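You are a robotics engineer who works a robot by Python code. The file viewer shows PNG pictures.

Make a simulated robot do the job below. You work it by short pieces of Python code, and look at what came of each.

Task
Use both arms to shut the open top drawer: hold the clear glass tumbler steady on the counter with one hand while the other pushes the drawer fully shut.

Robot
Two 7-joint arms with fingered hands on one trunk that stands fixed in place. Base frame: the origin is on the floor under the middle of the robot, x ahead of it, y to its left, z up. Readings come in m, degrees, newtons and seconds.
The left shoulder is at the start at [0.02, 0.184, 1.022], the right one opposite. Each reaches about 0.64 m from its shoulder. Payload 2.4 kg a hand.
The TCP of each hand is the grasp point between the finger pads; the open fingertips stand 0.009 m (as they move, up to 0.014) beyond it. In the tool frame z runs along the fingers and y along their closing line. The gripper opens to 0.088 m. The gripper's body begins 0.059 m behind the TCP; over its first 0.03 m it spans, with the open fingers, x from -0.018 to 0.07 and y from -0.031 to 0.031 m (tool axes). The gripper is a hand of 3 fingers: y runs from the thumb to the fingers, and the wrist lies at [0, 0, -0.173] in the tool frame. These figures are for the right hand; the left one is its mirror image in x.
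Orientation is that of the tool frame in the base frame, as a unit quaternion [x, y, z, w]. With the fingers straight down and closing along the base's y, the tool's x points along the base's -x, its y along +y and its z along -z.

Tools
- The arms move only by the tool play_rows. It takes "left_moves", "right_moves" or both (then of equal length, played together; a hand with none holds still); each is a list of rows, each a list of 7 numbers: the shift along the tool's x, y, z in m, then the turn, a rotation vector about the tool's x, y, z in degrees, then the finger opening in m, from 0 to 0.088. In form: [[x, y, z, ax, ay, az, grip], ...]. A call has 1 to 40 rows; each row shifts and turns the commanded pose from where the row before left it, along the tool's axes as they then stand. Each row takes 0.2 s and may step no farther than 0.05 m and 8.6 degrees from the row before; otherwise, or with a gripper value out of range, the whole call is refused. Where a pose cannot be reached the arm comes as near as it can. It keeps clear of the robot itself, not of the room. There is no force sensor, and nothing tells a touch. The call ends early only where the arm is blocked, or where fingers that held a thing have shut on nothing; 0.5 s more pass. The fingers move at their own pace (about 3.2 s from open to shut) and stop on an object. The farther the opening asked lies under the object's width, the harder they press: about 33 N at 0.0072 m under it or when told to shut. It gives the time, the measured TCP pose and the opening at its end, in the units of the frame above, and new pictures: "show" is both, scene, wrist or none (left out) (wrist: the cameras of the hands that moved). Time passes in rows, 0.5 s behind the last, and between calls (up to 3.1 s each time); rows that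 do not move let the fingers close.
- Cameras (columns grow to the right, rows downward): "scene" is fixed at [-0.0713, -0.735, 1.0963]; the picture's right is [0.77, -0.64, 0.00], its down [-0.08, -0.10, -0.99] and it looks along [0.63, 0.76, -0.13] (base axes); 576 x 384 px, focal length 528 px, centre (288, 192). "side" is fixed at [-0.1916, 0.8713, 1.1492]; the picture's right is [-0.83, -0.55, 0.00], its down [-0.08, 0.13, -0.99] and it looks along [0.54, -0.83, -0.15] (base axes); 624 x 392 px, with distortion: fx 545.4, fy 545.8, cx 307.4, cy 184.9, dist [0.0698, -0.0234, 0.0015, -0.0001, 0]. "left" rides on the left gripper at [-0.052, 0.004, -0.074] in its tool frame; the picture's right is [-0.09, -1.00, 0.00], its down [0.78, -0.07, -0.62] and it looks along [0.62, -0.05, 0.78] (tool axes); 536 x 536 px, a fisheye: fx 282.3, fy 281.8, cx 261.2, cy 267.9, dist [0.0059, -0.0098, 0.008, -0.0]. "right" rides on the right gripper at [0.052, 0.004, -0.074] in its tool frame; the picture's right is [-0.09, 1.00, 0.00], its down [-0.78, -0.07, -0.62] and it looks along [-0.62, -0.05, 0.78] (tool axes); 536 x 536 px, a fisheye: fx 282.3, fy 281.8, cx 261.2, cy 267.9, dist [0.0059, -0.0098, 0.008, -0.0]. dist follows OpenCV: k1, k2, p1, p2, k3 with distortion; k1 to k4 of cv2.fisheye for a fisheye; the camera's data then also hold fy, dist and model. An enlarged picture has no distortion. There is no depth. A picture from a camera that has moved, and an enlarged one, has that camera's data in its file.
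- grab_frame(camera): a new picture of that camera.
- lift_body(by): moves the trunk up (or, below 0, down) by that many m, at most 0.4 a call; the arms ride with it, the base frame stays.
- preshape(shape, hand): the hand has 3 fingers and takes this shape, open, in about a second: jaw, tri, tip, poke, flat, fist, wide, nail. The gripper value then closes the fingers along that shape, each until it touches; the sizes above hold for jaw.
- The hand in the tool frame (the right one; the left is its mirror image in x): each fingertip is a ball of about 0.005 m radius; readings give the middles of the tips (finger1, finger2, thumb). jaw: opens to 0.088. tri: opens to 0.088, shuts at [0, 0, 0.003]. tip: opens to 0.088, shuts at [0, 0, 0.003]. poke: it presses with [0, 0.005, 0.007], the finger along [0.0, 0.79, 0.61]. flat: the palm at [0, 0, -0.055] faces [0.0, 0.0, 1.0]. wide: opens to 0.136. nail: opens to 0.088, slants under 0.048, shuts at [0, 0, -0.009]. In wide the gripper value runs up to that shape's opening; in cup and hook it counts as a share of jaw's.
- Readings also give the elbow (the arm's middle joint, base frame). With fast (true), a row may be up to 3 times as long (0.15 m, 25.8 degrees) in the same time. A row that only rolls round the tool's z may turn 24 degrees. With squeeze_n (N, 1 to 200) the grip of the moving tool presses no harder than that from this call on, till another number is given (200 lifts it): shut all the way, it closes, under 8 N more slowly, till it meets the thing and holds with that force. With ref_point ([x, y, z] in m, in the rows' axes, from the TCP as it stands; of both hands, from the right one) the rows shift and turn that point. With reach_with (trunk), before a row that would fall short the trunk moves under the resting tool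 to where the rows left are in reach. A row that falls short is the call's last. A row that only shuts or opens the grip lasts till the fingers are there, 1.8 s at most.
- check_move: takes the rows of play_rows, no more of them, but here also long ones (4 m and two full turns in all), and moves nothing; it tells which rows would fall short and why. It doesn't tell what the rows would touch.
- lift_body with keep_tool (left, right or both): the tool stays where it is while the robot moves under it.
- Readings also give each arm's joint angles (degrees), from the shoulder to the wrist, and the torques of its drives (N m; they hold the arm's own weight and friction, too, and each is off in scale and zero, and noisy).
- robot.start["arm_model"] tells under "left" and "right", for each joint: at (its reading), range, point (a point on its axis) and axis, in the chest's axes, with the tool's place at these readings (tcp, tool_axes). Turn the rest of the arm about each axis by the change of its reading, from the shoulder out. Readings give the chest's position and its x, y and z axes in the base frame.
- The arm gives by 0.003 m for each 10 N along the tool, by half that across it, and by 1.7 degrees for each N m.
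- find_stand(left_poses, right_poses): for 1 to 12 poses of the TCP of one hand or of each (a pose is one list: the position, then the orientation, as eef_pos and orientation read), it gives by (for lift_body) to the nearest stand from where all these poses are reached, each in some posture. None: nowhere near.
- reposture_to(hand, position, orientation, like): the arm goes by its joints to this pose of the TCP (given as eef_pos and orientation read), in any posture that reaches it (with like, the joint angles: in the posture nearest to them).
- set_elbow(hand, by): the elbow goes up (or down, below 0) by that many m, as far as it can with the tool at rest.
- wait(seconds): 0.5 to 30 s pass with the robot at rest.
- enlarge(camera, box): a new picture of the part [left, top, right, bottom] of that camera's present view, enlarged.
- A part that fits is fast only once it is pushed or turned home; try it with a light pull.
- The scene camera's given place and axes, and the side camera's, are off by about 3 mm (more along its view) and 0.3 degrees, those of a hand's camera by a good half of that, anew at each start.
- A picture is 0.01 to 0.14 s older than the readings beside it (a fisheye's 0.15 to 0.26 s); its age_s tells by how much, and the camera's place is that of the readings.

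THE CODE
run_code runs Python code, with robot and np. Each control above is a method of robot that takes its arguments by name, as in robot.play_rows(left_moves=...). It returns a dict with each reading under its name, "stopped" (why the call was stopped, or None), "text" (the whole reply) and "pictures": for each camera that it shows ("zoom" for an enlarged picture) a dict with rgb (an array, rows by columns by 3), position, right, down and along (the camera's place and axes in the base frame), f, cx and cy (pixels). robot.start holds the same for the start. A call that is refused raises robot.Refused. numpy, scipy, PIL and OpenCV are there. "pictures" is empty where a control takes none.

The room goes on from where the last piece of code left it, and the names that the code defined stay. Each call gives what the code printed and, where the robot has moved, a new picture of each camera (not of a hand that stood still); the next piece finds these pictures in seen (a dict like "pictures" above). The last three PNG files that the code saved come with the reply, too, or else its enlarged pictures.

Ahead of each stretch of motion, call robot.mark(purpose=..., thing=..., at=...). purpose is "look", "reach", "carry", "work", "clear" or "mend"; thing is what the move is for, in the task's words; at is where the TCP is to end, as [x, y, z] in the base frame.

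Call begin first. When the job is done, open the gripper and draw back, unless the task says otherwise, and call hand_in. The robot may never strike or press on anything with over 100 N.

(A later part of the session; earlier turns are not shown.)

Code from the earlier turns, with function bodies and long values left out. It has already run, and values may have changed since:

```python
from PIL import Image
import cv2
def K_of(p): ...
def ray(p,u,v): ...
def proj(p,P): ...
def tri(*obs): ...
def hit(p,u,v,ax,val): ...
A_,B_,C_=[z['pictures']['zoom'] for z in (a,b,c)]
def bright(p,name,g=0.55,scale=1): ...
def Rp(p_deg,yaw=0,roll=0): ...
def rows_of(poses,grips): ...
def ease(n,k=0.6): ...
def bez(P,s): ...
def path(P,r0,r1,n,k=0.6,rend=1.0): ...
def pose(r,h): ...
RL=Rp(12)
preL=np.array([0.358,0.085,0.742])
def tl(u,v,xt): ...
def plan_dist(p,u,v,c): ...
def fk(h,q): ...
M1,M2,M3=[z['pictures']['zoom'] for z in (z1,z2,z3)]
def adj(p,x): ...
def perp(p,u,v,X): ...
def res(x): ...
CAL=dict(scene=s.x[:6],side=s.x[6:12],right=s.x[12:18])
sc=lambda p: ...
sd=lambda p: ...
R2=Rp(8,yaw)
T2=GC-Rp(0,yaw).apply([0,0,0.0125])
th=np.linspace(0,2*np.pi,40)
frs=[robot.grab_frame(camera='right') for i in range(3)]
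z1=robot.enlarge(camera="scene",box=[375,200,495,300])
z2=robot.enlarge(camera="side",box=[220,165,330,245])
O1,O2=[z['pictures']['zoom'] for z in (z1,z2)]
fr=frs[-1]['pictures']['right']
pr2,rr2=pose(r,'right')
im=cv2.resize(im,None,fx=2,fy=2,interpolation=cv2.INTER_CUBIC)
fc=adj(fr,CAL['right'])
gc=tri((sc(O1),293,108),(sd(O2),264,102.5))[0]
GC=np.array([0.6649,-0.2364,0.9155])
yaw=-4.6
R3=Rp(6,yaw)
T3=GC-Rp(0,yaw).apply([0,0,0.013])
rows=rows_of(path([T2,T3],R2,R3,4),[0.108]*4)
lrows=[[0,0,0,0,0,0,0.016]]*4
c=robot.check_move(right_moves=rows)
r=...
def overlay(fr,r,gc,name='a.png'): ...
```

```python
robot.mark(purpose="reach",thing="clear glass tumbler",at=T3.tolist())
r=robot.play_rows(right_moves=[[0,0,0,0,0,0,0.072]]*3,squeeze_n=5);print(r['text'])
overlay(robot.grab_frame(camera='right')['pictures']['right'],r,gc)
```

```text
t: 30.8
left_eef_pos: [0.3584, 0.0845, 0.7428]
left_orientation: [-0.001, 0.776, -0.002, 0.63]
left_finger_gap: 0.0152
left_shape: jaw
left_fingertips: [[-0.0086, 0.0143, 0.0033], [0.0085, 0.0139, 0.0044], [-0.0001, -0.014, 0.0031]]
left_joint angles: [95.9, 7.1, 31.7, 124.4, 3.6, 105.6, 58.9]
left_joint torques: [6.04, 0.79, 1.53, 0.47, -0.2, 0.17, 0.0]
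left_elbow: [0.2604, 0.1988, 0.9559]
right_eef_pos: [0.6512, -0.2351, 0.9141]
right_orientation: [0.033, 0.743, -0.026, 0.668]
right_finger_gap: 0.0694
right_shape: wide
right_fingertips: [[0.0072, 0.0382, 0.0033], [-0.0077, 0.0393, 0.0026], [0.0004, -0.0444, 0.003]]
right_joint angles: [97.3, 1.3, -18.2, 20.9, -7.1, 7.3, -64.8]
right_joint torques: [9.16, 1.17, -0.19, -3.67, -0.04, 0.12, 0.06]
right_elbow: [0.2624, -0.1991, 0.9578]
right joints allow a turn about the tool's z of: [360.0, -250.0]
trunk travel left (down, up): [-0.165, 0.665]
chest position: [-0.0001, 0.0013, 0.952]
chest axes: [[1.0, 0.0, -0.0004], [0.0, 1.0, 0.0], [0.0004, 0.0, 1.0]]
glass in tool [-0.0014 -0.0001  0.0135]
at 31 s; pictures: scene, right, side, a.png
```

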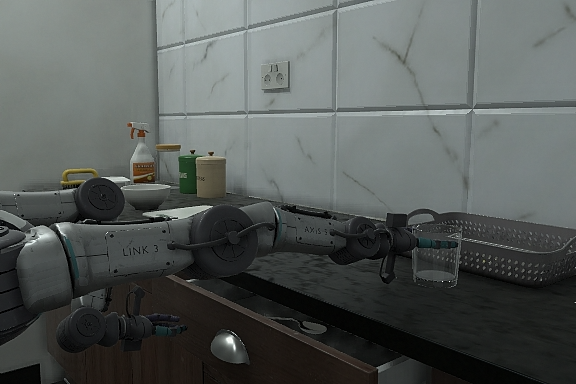

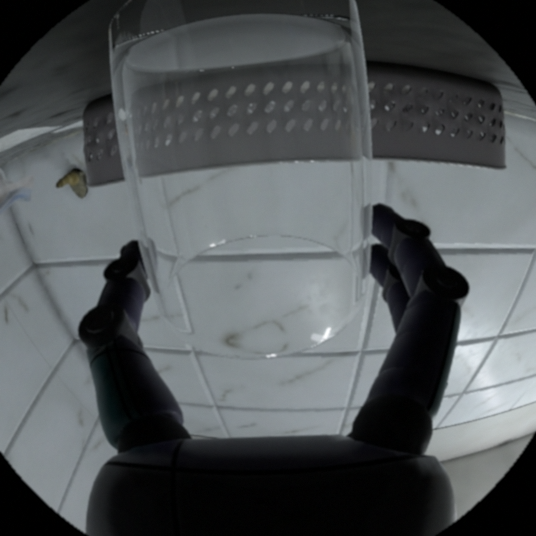

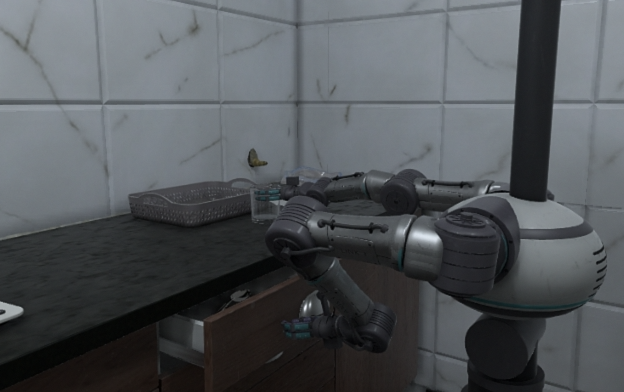

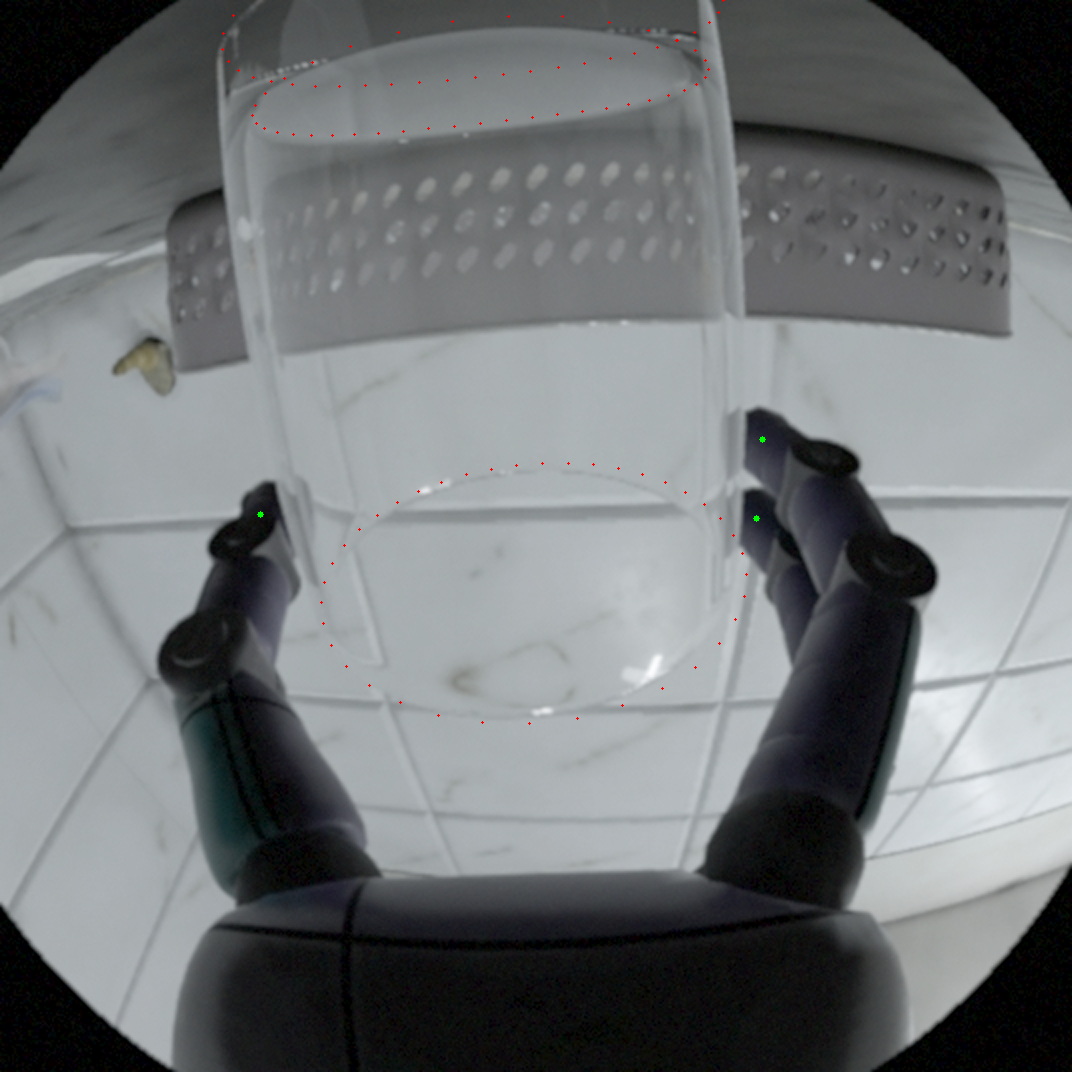

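```python
robot.mark(purpose="work",thing="clear glass tumbler",at=T3.tolist())
r=robot.play_rows(right_moves=[[0,0,0,0,0,0,0.064]],squeeze_n=6);print(r['text'])
overlay(robot.grab_frame(camera='right')['pictures']['right'],r,gc)
z1=robot.enlarge(camera="scene",box=[375,200,495,300])
z2=robot.enlarge(camera="side",box=[220,165,330,245])
O1,O2=[z['pictures']['zoom'] for z in (z1,z2)]
bright(O1,'b.png',0.7);bright(O2,'c.png',0.7)
```

```text
t: 31.5
left_eef_pos: [0.3584, 0.0844, 0.7428]
left_orientation: [-0.001, 0.776, -0.002, 0.63]
left_finger_gap: 0.0152
left_shape: jaw
left_fingertips: [[-0.0086, 0.0143, 0.0033], [0.0085, 0.0139, 0.0044], [-0.0001, -0.014, 0.0031]]
left_joint angles: [95.9, 7.1, 31.7, 124.4, 3.6, 105.6, 58.9]
left_joint torques: [6.17, 0.81, 1.54, 0.51, -0.19, 0.19, 0.02]
left_elbow: [0.2604, 0.1988, 0.9559]
right_eef_pos: [0.6511, -0.2353, 0.9141]
right_orientation: [0.033, 0.742, -0.026, 0.669]
right_finger_gap: 0.0687
right_shape: wide
right_fingertips: [[0.0085, 0.0377, 0.0027], [-0.0077, 0.0393, 0.0026], [0.0001, -0.0425, 0.0035]]
right_joint angles: [97.3, 1.3, -18.2, 21.0, -7.0, 7.3, -64.8]
right_joint torques: [9.66, 0.19, -0.15, -3.85, -0.05, 0.14, 0.09]
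right_elbow: [0.2624, -0.1991, 0.9578]
right joints allow a turn about the tool's z of: [360.0, -250.0]
trunk travel left (down, up): [-0.165, 0.665]
chest position: [-0.0002, 0.0013, 0.952]
chest axes: [[1.0, 0.0, -0.0003], [0.0, 1.0, 0.0], [0.0003, 0.0, 1.0]]
glass in tool [-0.0014  0.0001  0.0136]
at 32 s; pictures: scene, side, a.png, b.png, c.png
```

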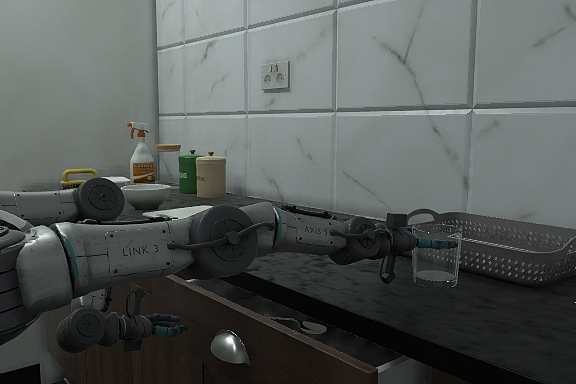

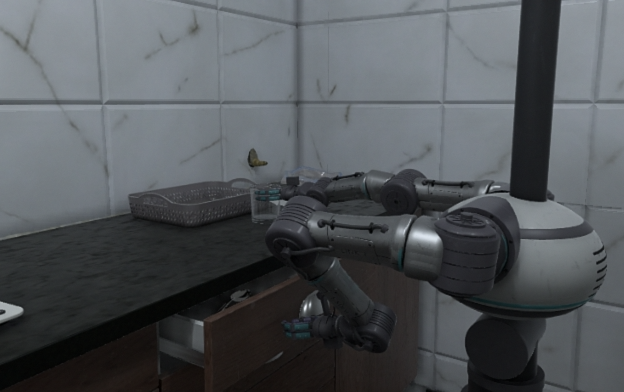

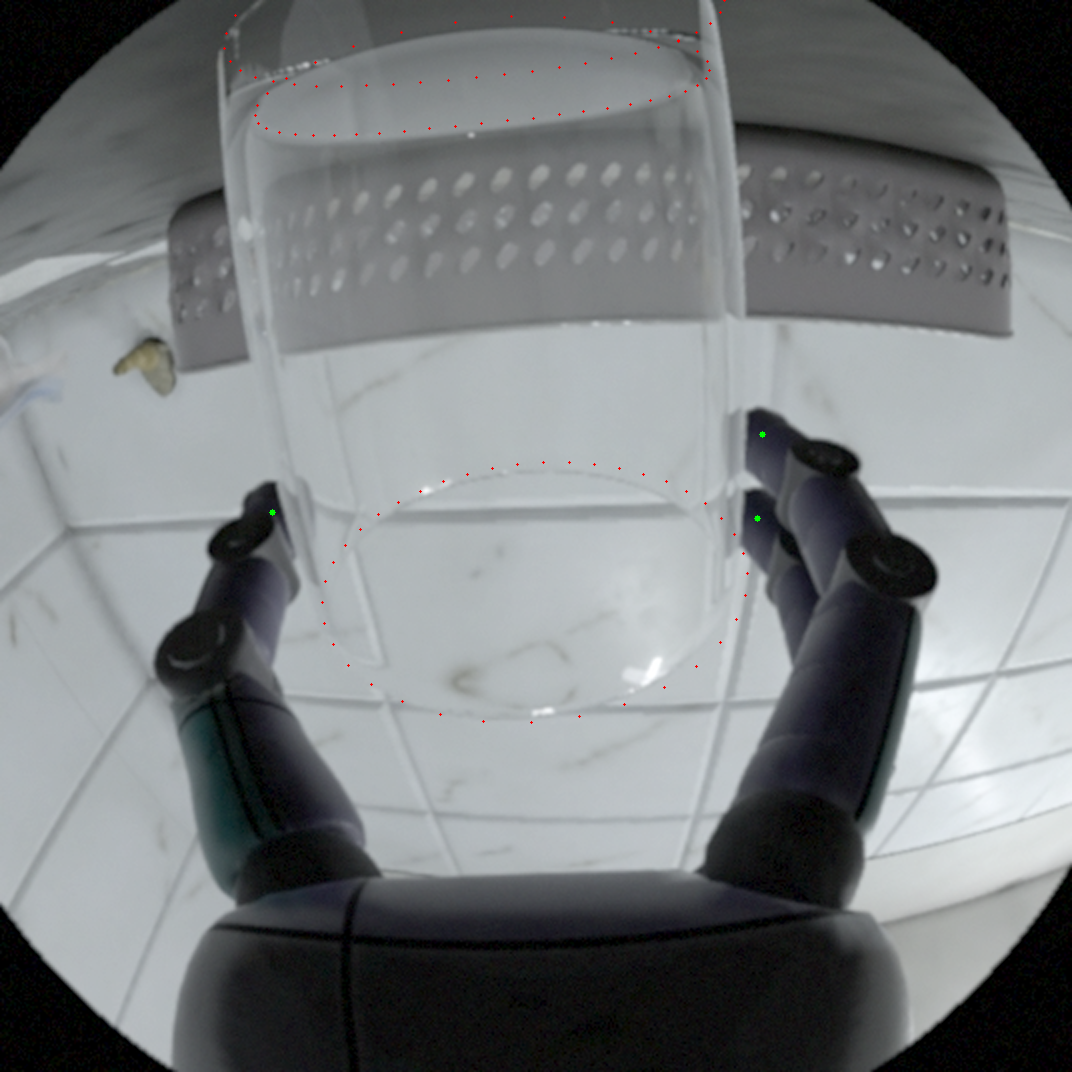

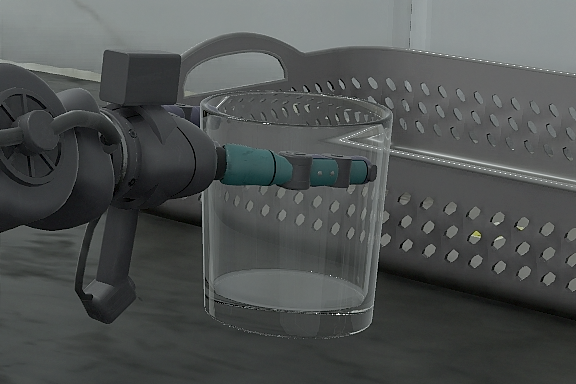

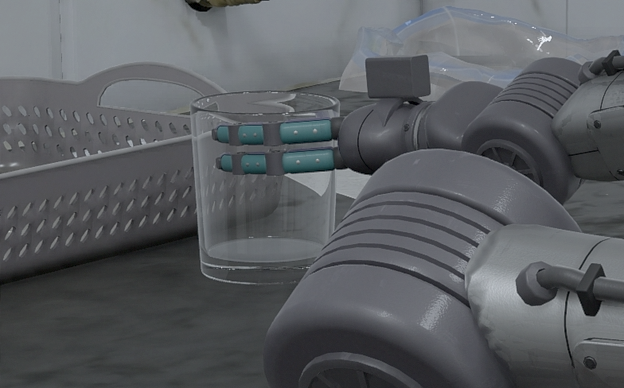

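```python
under=[hit(sd(A_),u,v,0,0.451)[2] for u,v in [(0,223),(142,165),(500,23)]];print('counter underside',under)
RL2=Rp(8);zp=0.712
A1=np.array([0.378,0.085,zp]);A2=np.array([0.500,0.085,zp])
PP=path([preL,[0.361,0.085,zp],A1],RL,RL2,5,k=0.2)
steps=np.array([7,8,9,10,10,10,10,10,10,9,8,7,5,4,3,2.]);xs=A1[0]+np.cumsum(steps)/steps.sum()*(A2[0]-A1[0])
PP+=[(np.array([x,0.085,zp]),RL2) for x in xs]
top=(A2+RL2.apply([[-0.072,0,-0.059],[-0.072,0,-0.1]]));print(top)
rows=rows_of(PP,[0.016]*(len(PP)-1));c=robot.check_move(left_moves=rows);print(c['text'])
if c['text'].startswith('every') and top[0,2]<min(under)-0.008:
    robot.mark(purpose="work",thing="open top drawer",at=A2.tolist())
    r=robot.play_rows(left_moves=rows,squeeze_n=200);print(r['text'])
    overlay(robot.grab_frame(camera='right')['pictures']['right'],r,gc)
    a=robot.enlarge(camera="side",box=[140,270,280,392]);bright(a['pictures']['zoom'],'b.png')
```

```text
counter underside [np.float64(0.8101), np.float64(0.809), np.float64(0.8021)]
[[0.45159465 0.085      0.79151051]
 [0.41099366 0.085      0.79721661]]
every row is in reach
left fingertips at the last pose, as now bent (base frame): [[0.505, 0.099, 0.72], [0.503, 0.098, 0.704], [0.503, 0.071, 0.712]]
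t: 36.0
left_eef_pos: [0.5011, 0.0832, 0.712]
left_orientation: [-0.002, 0.755, 0.0, 0.656]
left_finger_gap: 0.0153
left_shape: jaw
left_fingertips: [[-0.0081, 0.013, 0.0031], [0.0085, 0.0139, 0.0044], [-0.0001, -0.014, 0.0031]]
left_joint angles: [88.2, 3.3, 29.9, 78.5, 0.2, 71.5, 60.0]
left_joint torques: [7.65, 0.54, 1.52, -0.45, -0.22, 0.26, 0.0]
left_elbow: [0.2602, 0.1867, 0.9233]
right_eef_pos: [0.6511, -0.2354, 0.9141]
right_orientation: [0.033, 0.743, -0.026, 0.668]
right_finger_gap: 0.0668
right_shape: wide
right_fingertips: [[0.0085, 0.0377, 0.0027], [-0.0077, 0.0381, 0.0033], [0.0012, -0.044, 0.0031]]
right_joint angles: [97.3, 1.3, -18.3, 21.1, -7.0, 7.3, -64.8]
right_joint torques: [9.72, 0.02, -0.49, -3.93, 0.01, 0.27, 0.06]
right_elbow: [0.263, -0.1981, 0.9598]
left joints allow a turn about the tool's z of: [260.0, -190.0]
trunk travel left (down, up): [-0.165, 0.665]
chest position: [-0.0002, 0.0012, 0.952]
chest axes: [[1.0, 0.0, -0.0003], [0.0, 1.0, 0.0001], [0.0003, -0.0001, 1.0]]
glass in tool [-0.0014  0.0002  0.0136]
at 36 s; pictures: scene, left, side, a.png, b.png
```

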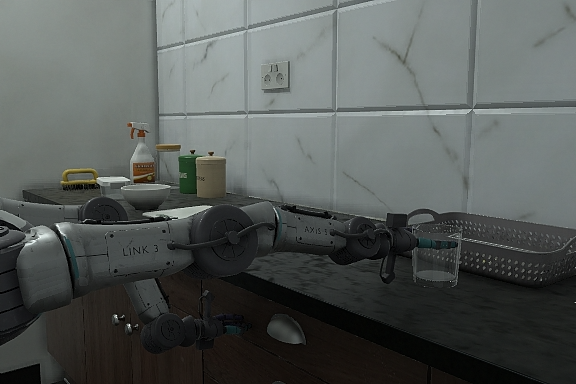

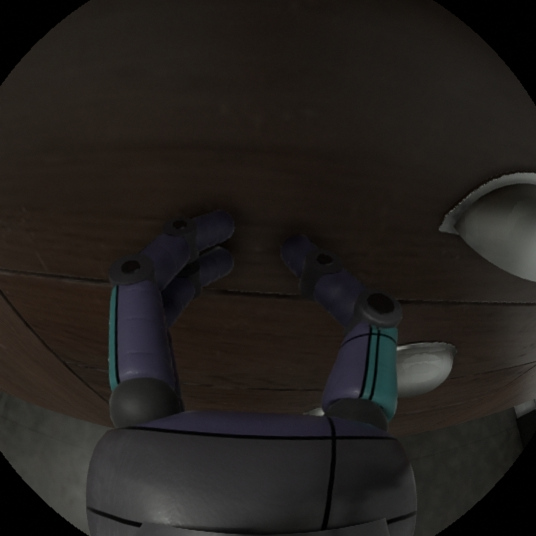

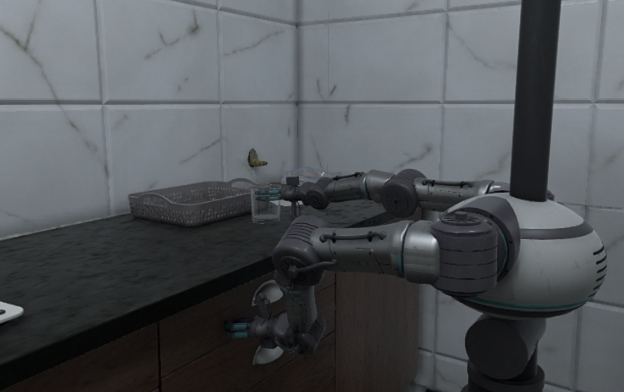

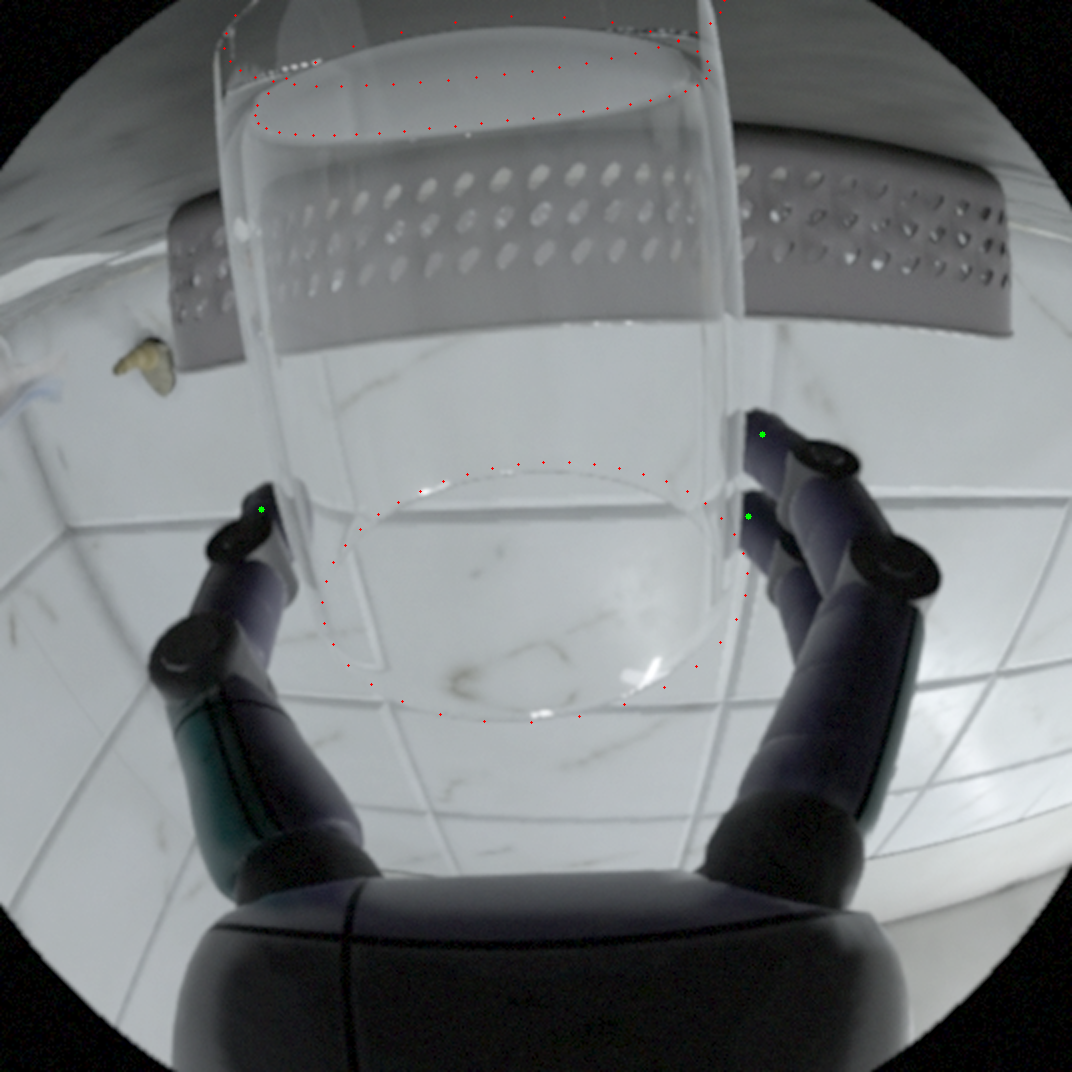

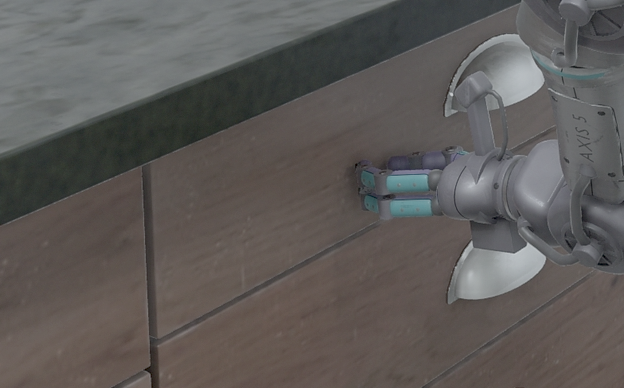

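```python
before=a['pictures']['zoom']
A3=A2+[0.005,0,0]
robot.mark(purpose="work",thing="open top drawer",at=A3.tolist())
r=robot.play_rows(left_moves=rows_of(path([A2,A3],RL2,RL2,3,k=0),[0.016]*3));print(r['text'])
a=robot.enlarge(camera="side",box=[140,270,280,392]);after=a['pictures']['zoom'];bright(after,'b.png')
b=robot.enlarge(camera="scene",box=[180,285,330,384]);bright(b['pictures']['zoom'],'c.png',0.45)
```

```text
t: 37.1
left_eef_pos: [0.5021, 0.0842, 0.712]
left_orientation: [-0.002, 0.755, -0.001, 0.656]
left_finger_gap: 0.0166
left_shape: jaw
left_fingertips: [[-0.0081, 0.013, 0.0031], [0.0085, 0.0139, 0.0044], [-0.0001, -0.014, 0.0031]]
left_joint angles: [88.1, 3.2, 29.9, 77.9, 0.3, 71.1, 60.0]
left_joint torques: [10.04, 0.82, 2.03, -2.92, -0.64, 0.4, -0.04]
left_elbow: [0.2602, 0.1867, 0.9233]
right_eef_pos: [0.6506, -0.2353, 0.9142]
right_orientation: [0.033, 0.743, -0.025, 0.669]
right_finger_gap: 0.0665
right_shape: wide
right_fingertips: [[0.0085, 0.0377, 0.0027], [-0.0077, 0.0381, 0.0033], [0.0012, -0.044, 0.0031]]
right_joint angles: [97.2, 1.4, -18.2, 20.9, -7.1, 7.2, -64.7]
right_joint torques: [10.6, -0.13, -0.57, -3.93, 0.02, 0.34, 0.04]
right_elbow: [0.2595, -0.1972, 0.9551]
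left joints allow a turn about the tool's z of: [260.0, -190.0]
trunk travel left (down, up): [-0.165, 0.665]
chest position: [-0.0008, 0.0014, 0.952]
chest axes: [[1.0, 0.0002, 0.0002], [-0.0002, 1.0, -0.0001], [-0.0002, 0.0001, 1.0]]
at 37 s; pictures: scene, side, b.png, c.png
```

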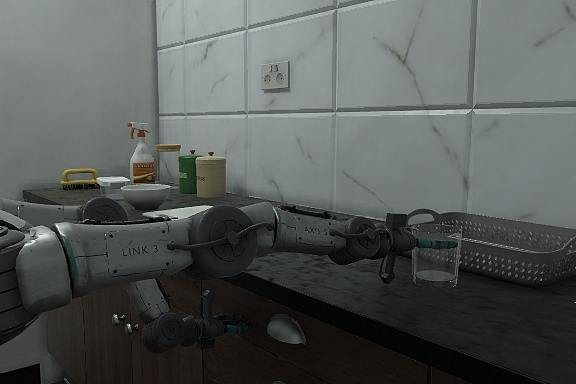

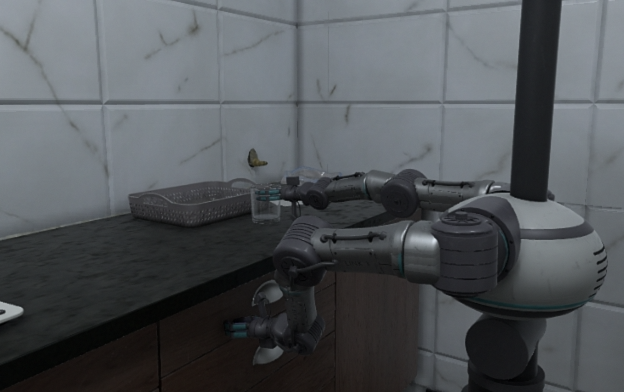

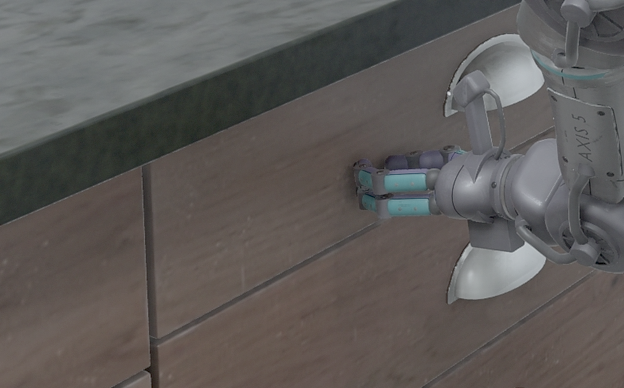

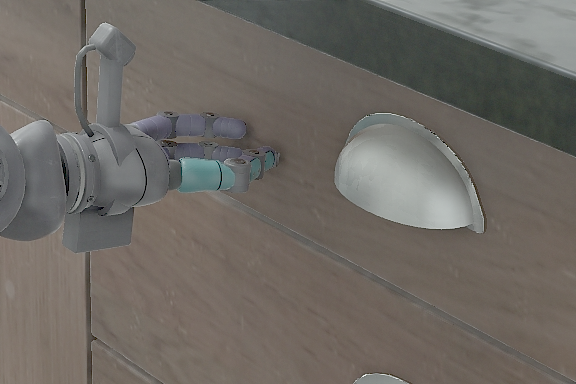

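```python
A4=np.array([0.385,0.085,0.722])
robot.mark(purpose="clear",thing="open top drawer",at=A4.tolist())
r=robot.play_rows(left_moves=rows_of(path([A3,[0.44,0.085,zp],A4],RL2,RL2,10,k=0.7),[0.016]*2+[0.088]*8));print(r['text'])
a=robot.enlarge(camera="side",box=[140,270,280,392]);bright(a['pictures']['zoom'],'b.png')
overlay(robot.grab_frame(camera='right')['pictures']['right'],r,gc)
```

```text
t: 39.5
left_eef_pos: [0.3857, 0.0853, 0.7219]
left_orientation: [-0.001, 0.755, -0.001, 0.656]
left_finger_gap: 0.087
left_shape: jaw
left_fingertips: [[-0.0081, 0.049, 0.003], [0.0074, 0.0488, 0.0026], [0.0002, -0.0496, 0.0031]]
left_joint angles: [91.1, 5.9, 29.5, 112.6, -0.6, 101.9, 59.9]
left_joint torques: [6.73, 1.11, 1.39, 0.27, -0.23, 0.14, 0.01]
left_elbow: [0.2597, 0.1957, 0.936]
right_eef_pos: [0.6512, -0.2354, 0.914]
right_orientation: [0.033, 0.743, -0.025, 0.669]
right_finger_gap: 0.0664
right_shape: wide
right_fingertips: [[0.0085, 0.0377, 0.0027], [-0.0077, 0.0381, 0.0033], [0.0012, -0.044, 0.0031]]
right_joint angles: [97.2, 1.3, -18.2, 20.9, -7.0, 7.3, -64.7]
right_joint torques: [9.83, -0.08, -0.43, -3.62, 0.01, 0.21, 0.05]
right_elbow: [0.2595, -0.1972, 0.9551]
left joints allow a turn about the tool's z of: [260.0, -200.0]
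trunk travel left (down, up): [-0.165, 0.665]
chest position: [-0.0001, 0.0013, 0.952]
chest axes: [[1.0, 0.0, -0.0004], [0.0, 1.0, 0.0], [0.0004, 0.0, 1.0]]
glass in tool [-0.0014  0.0002  0.0135]
at 40 s; pictures: scene, left, side, b.png, a.png
```

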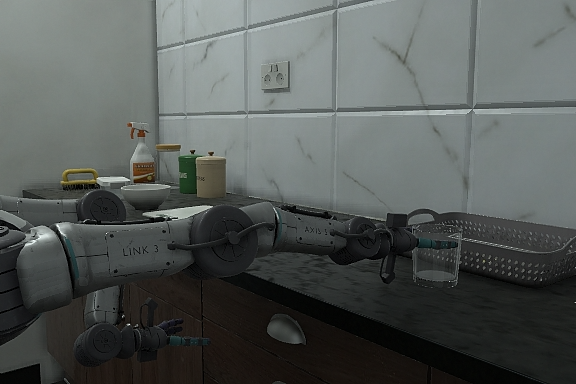

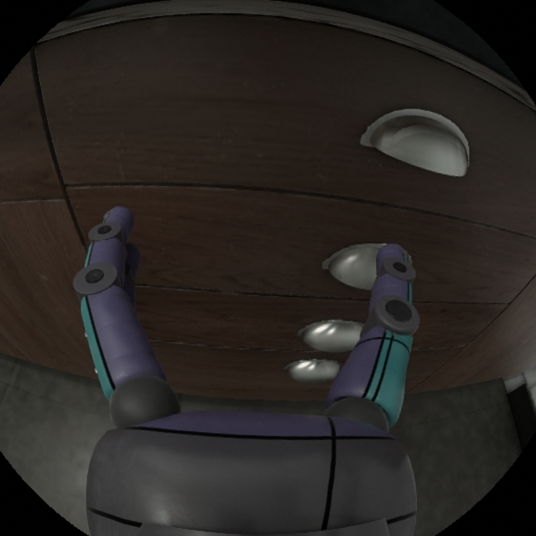

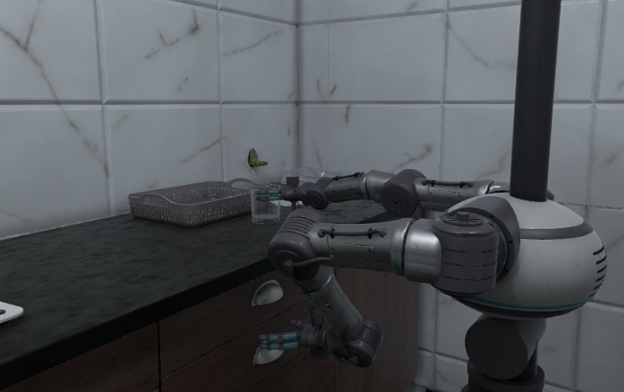

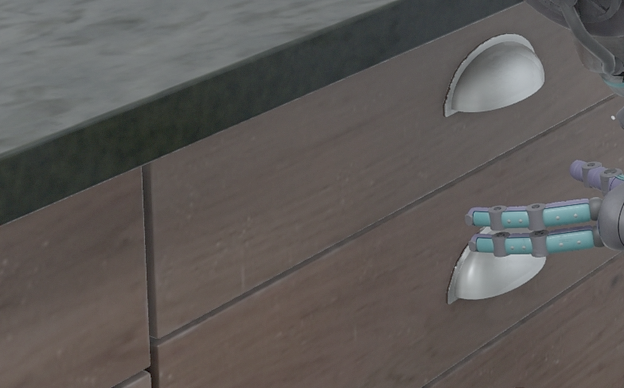

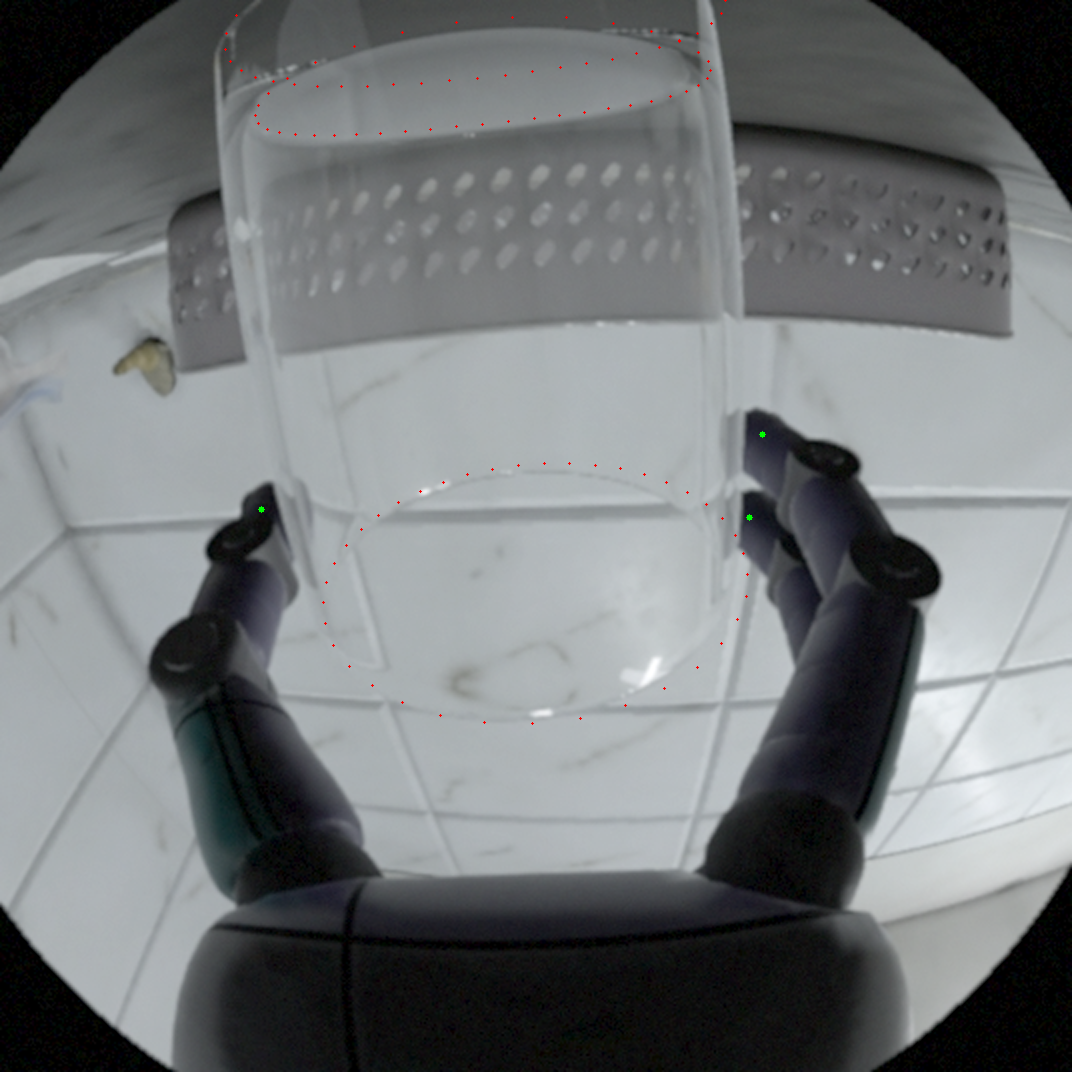

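```python
bk=-Rp(0,yaw).apply([0,0,1.])
T4=T3+0.14*bk+[0,0,0.045];R4=Rp(12,yaw)
rows=[[0,0,0,0,0,0,0.095]]+rows_of(path([T3,T3+0.07*bk+[0,0,0.007],T4],R3,R4,12,k=0.8),[0.12]*12)
c=robot.check_move(right_moves=rows);print(c['text'])
if c['text'].startswith('every'):
    robot.mark(purpose="clear",thing="clear glass tumbler",at=T4.tolist())
    r=robot.play_rows(right_moves=rows);print(r['text'])
    z1=robot.enlarge(camera="scene",box=[375,200,495,300]);z2=robot.enlarge(camera="side",box=[220,165,330,245]);z3=robot.enlarge(camera="side",box=[140,270,280,392])
    for z,nm in ((z1,'a.png'),(z2,'b.png'),(z3,'c.png')): bright(z['pictures']['zoom'],nm,0.6)
```

```text
every row is in reach
right fingertips at the last pose, as now bent (base frame): [[0.516, -0.187, 0.951], [0.52, -0.186, 0.967], [0.511, -0.268, 0.959]]
t: 43.9
left_eef_pos: [0.3859, 0.0854, 0.7219]
left_orientation: [-0.001, 0.755, -0.001, 0.656]
left_finger_gap: 0.087
left_shape: jaw
left_fingertips: [[-0.0081, 0.049, 0.003], [0.0074, 0.0488, 0.0026], [0.0002, -0.0496, 0.0031]]
left_joint angles: [91.3, 6.0, 29.6, 112.8, -0.5, 101.8, 59.9]
left_joint torques: [6.33, 0.82, 1.53, 0.35, -0.21, 0.19, -0.01]
left_elbow: [0.2597, 0.1957, 0.936]
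right_eef_pos: [0.5128, -0.2236, 0.9597]
right_orientation: [0.032, 0.775, -0.025, 0.631]
right_finger_gap: 0.119
right_shape: wide
right_fingertips: [[0.0078, 0.0644, -0.0054], [-0.0079, 0.0655, -0.0069], [-0.0001, -0.066, -0.0084]]
right_joint angles: [144.7, -10.6, -15.5, 103.0, -9.7, 35.5, -65.3]
right_joint torques: [6.26, 0.2, -1.22, -3.24, 0.09, 0.1, 0.07]
right_elbow: [0.1759, -0.146, 1.1308]
right joints allow a turn about the tool's z of: [360.0, -130.0]
trunk travel left (down, up): [-0.165, 0.665]
chest position: [0.0013, 0.0004, 0.9491]
chest axes: [[1.0, 0.0, -0.0003], [0.0, 1.0, 0.0], [0.0003, 0.0, 1.0]]
at 44 s; pictures: scene, right, side, a.png, b.png, c.png
```

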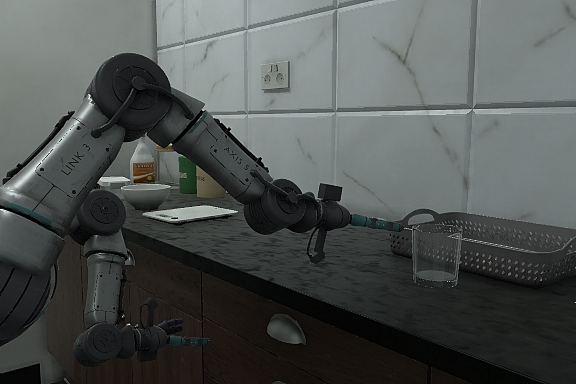

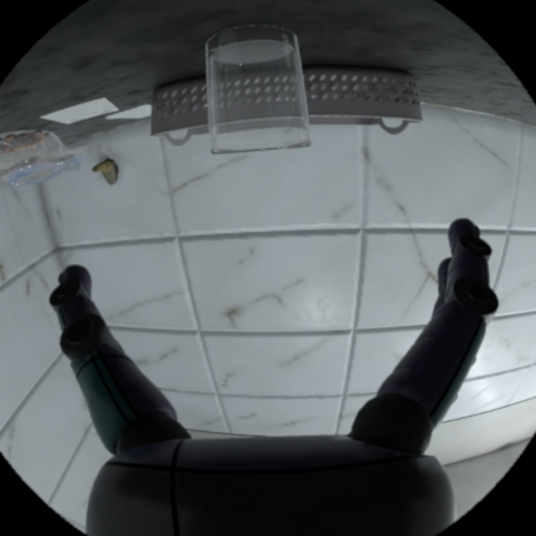

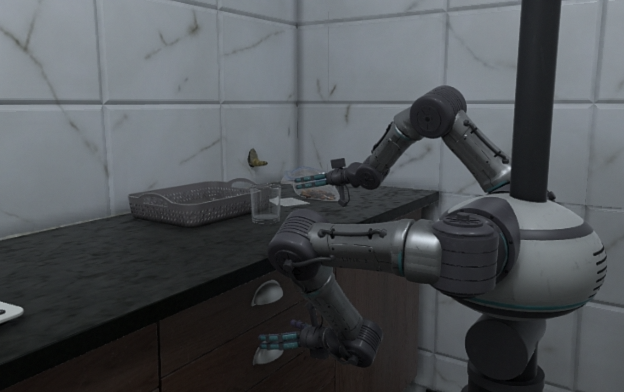

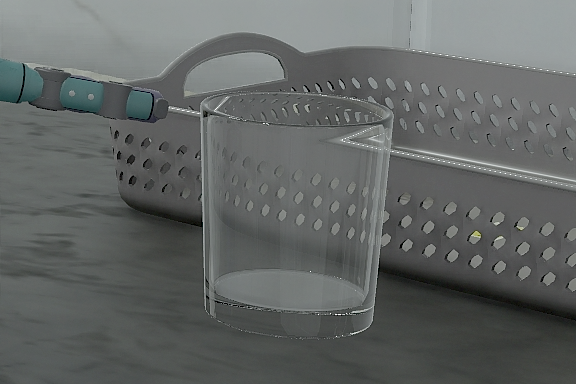

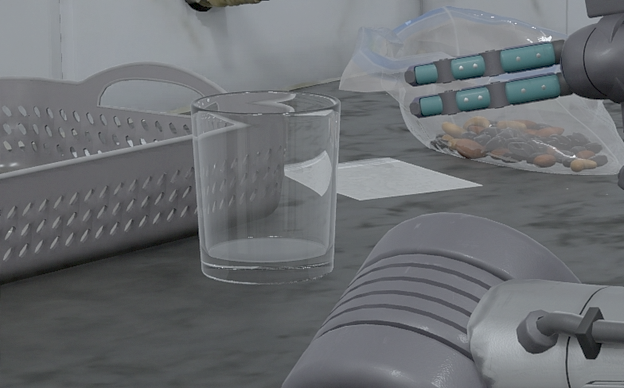

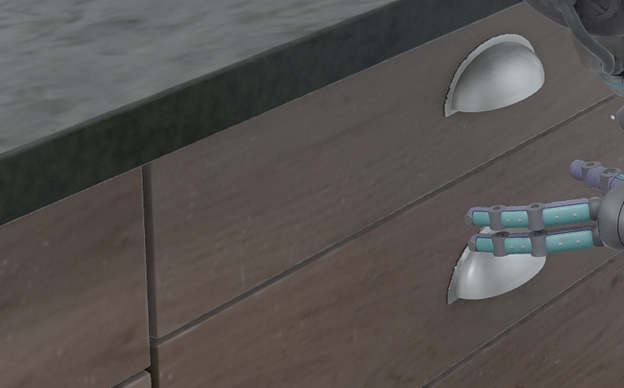

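Request:
hand_in()

```text
Handed in.
```

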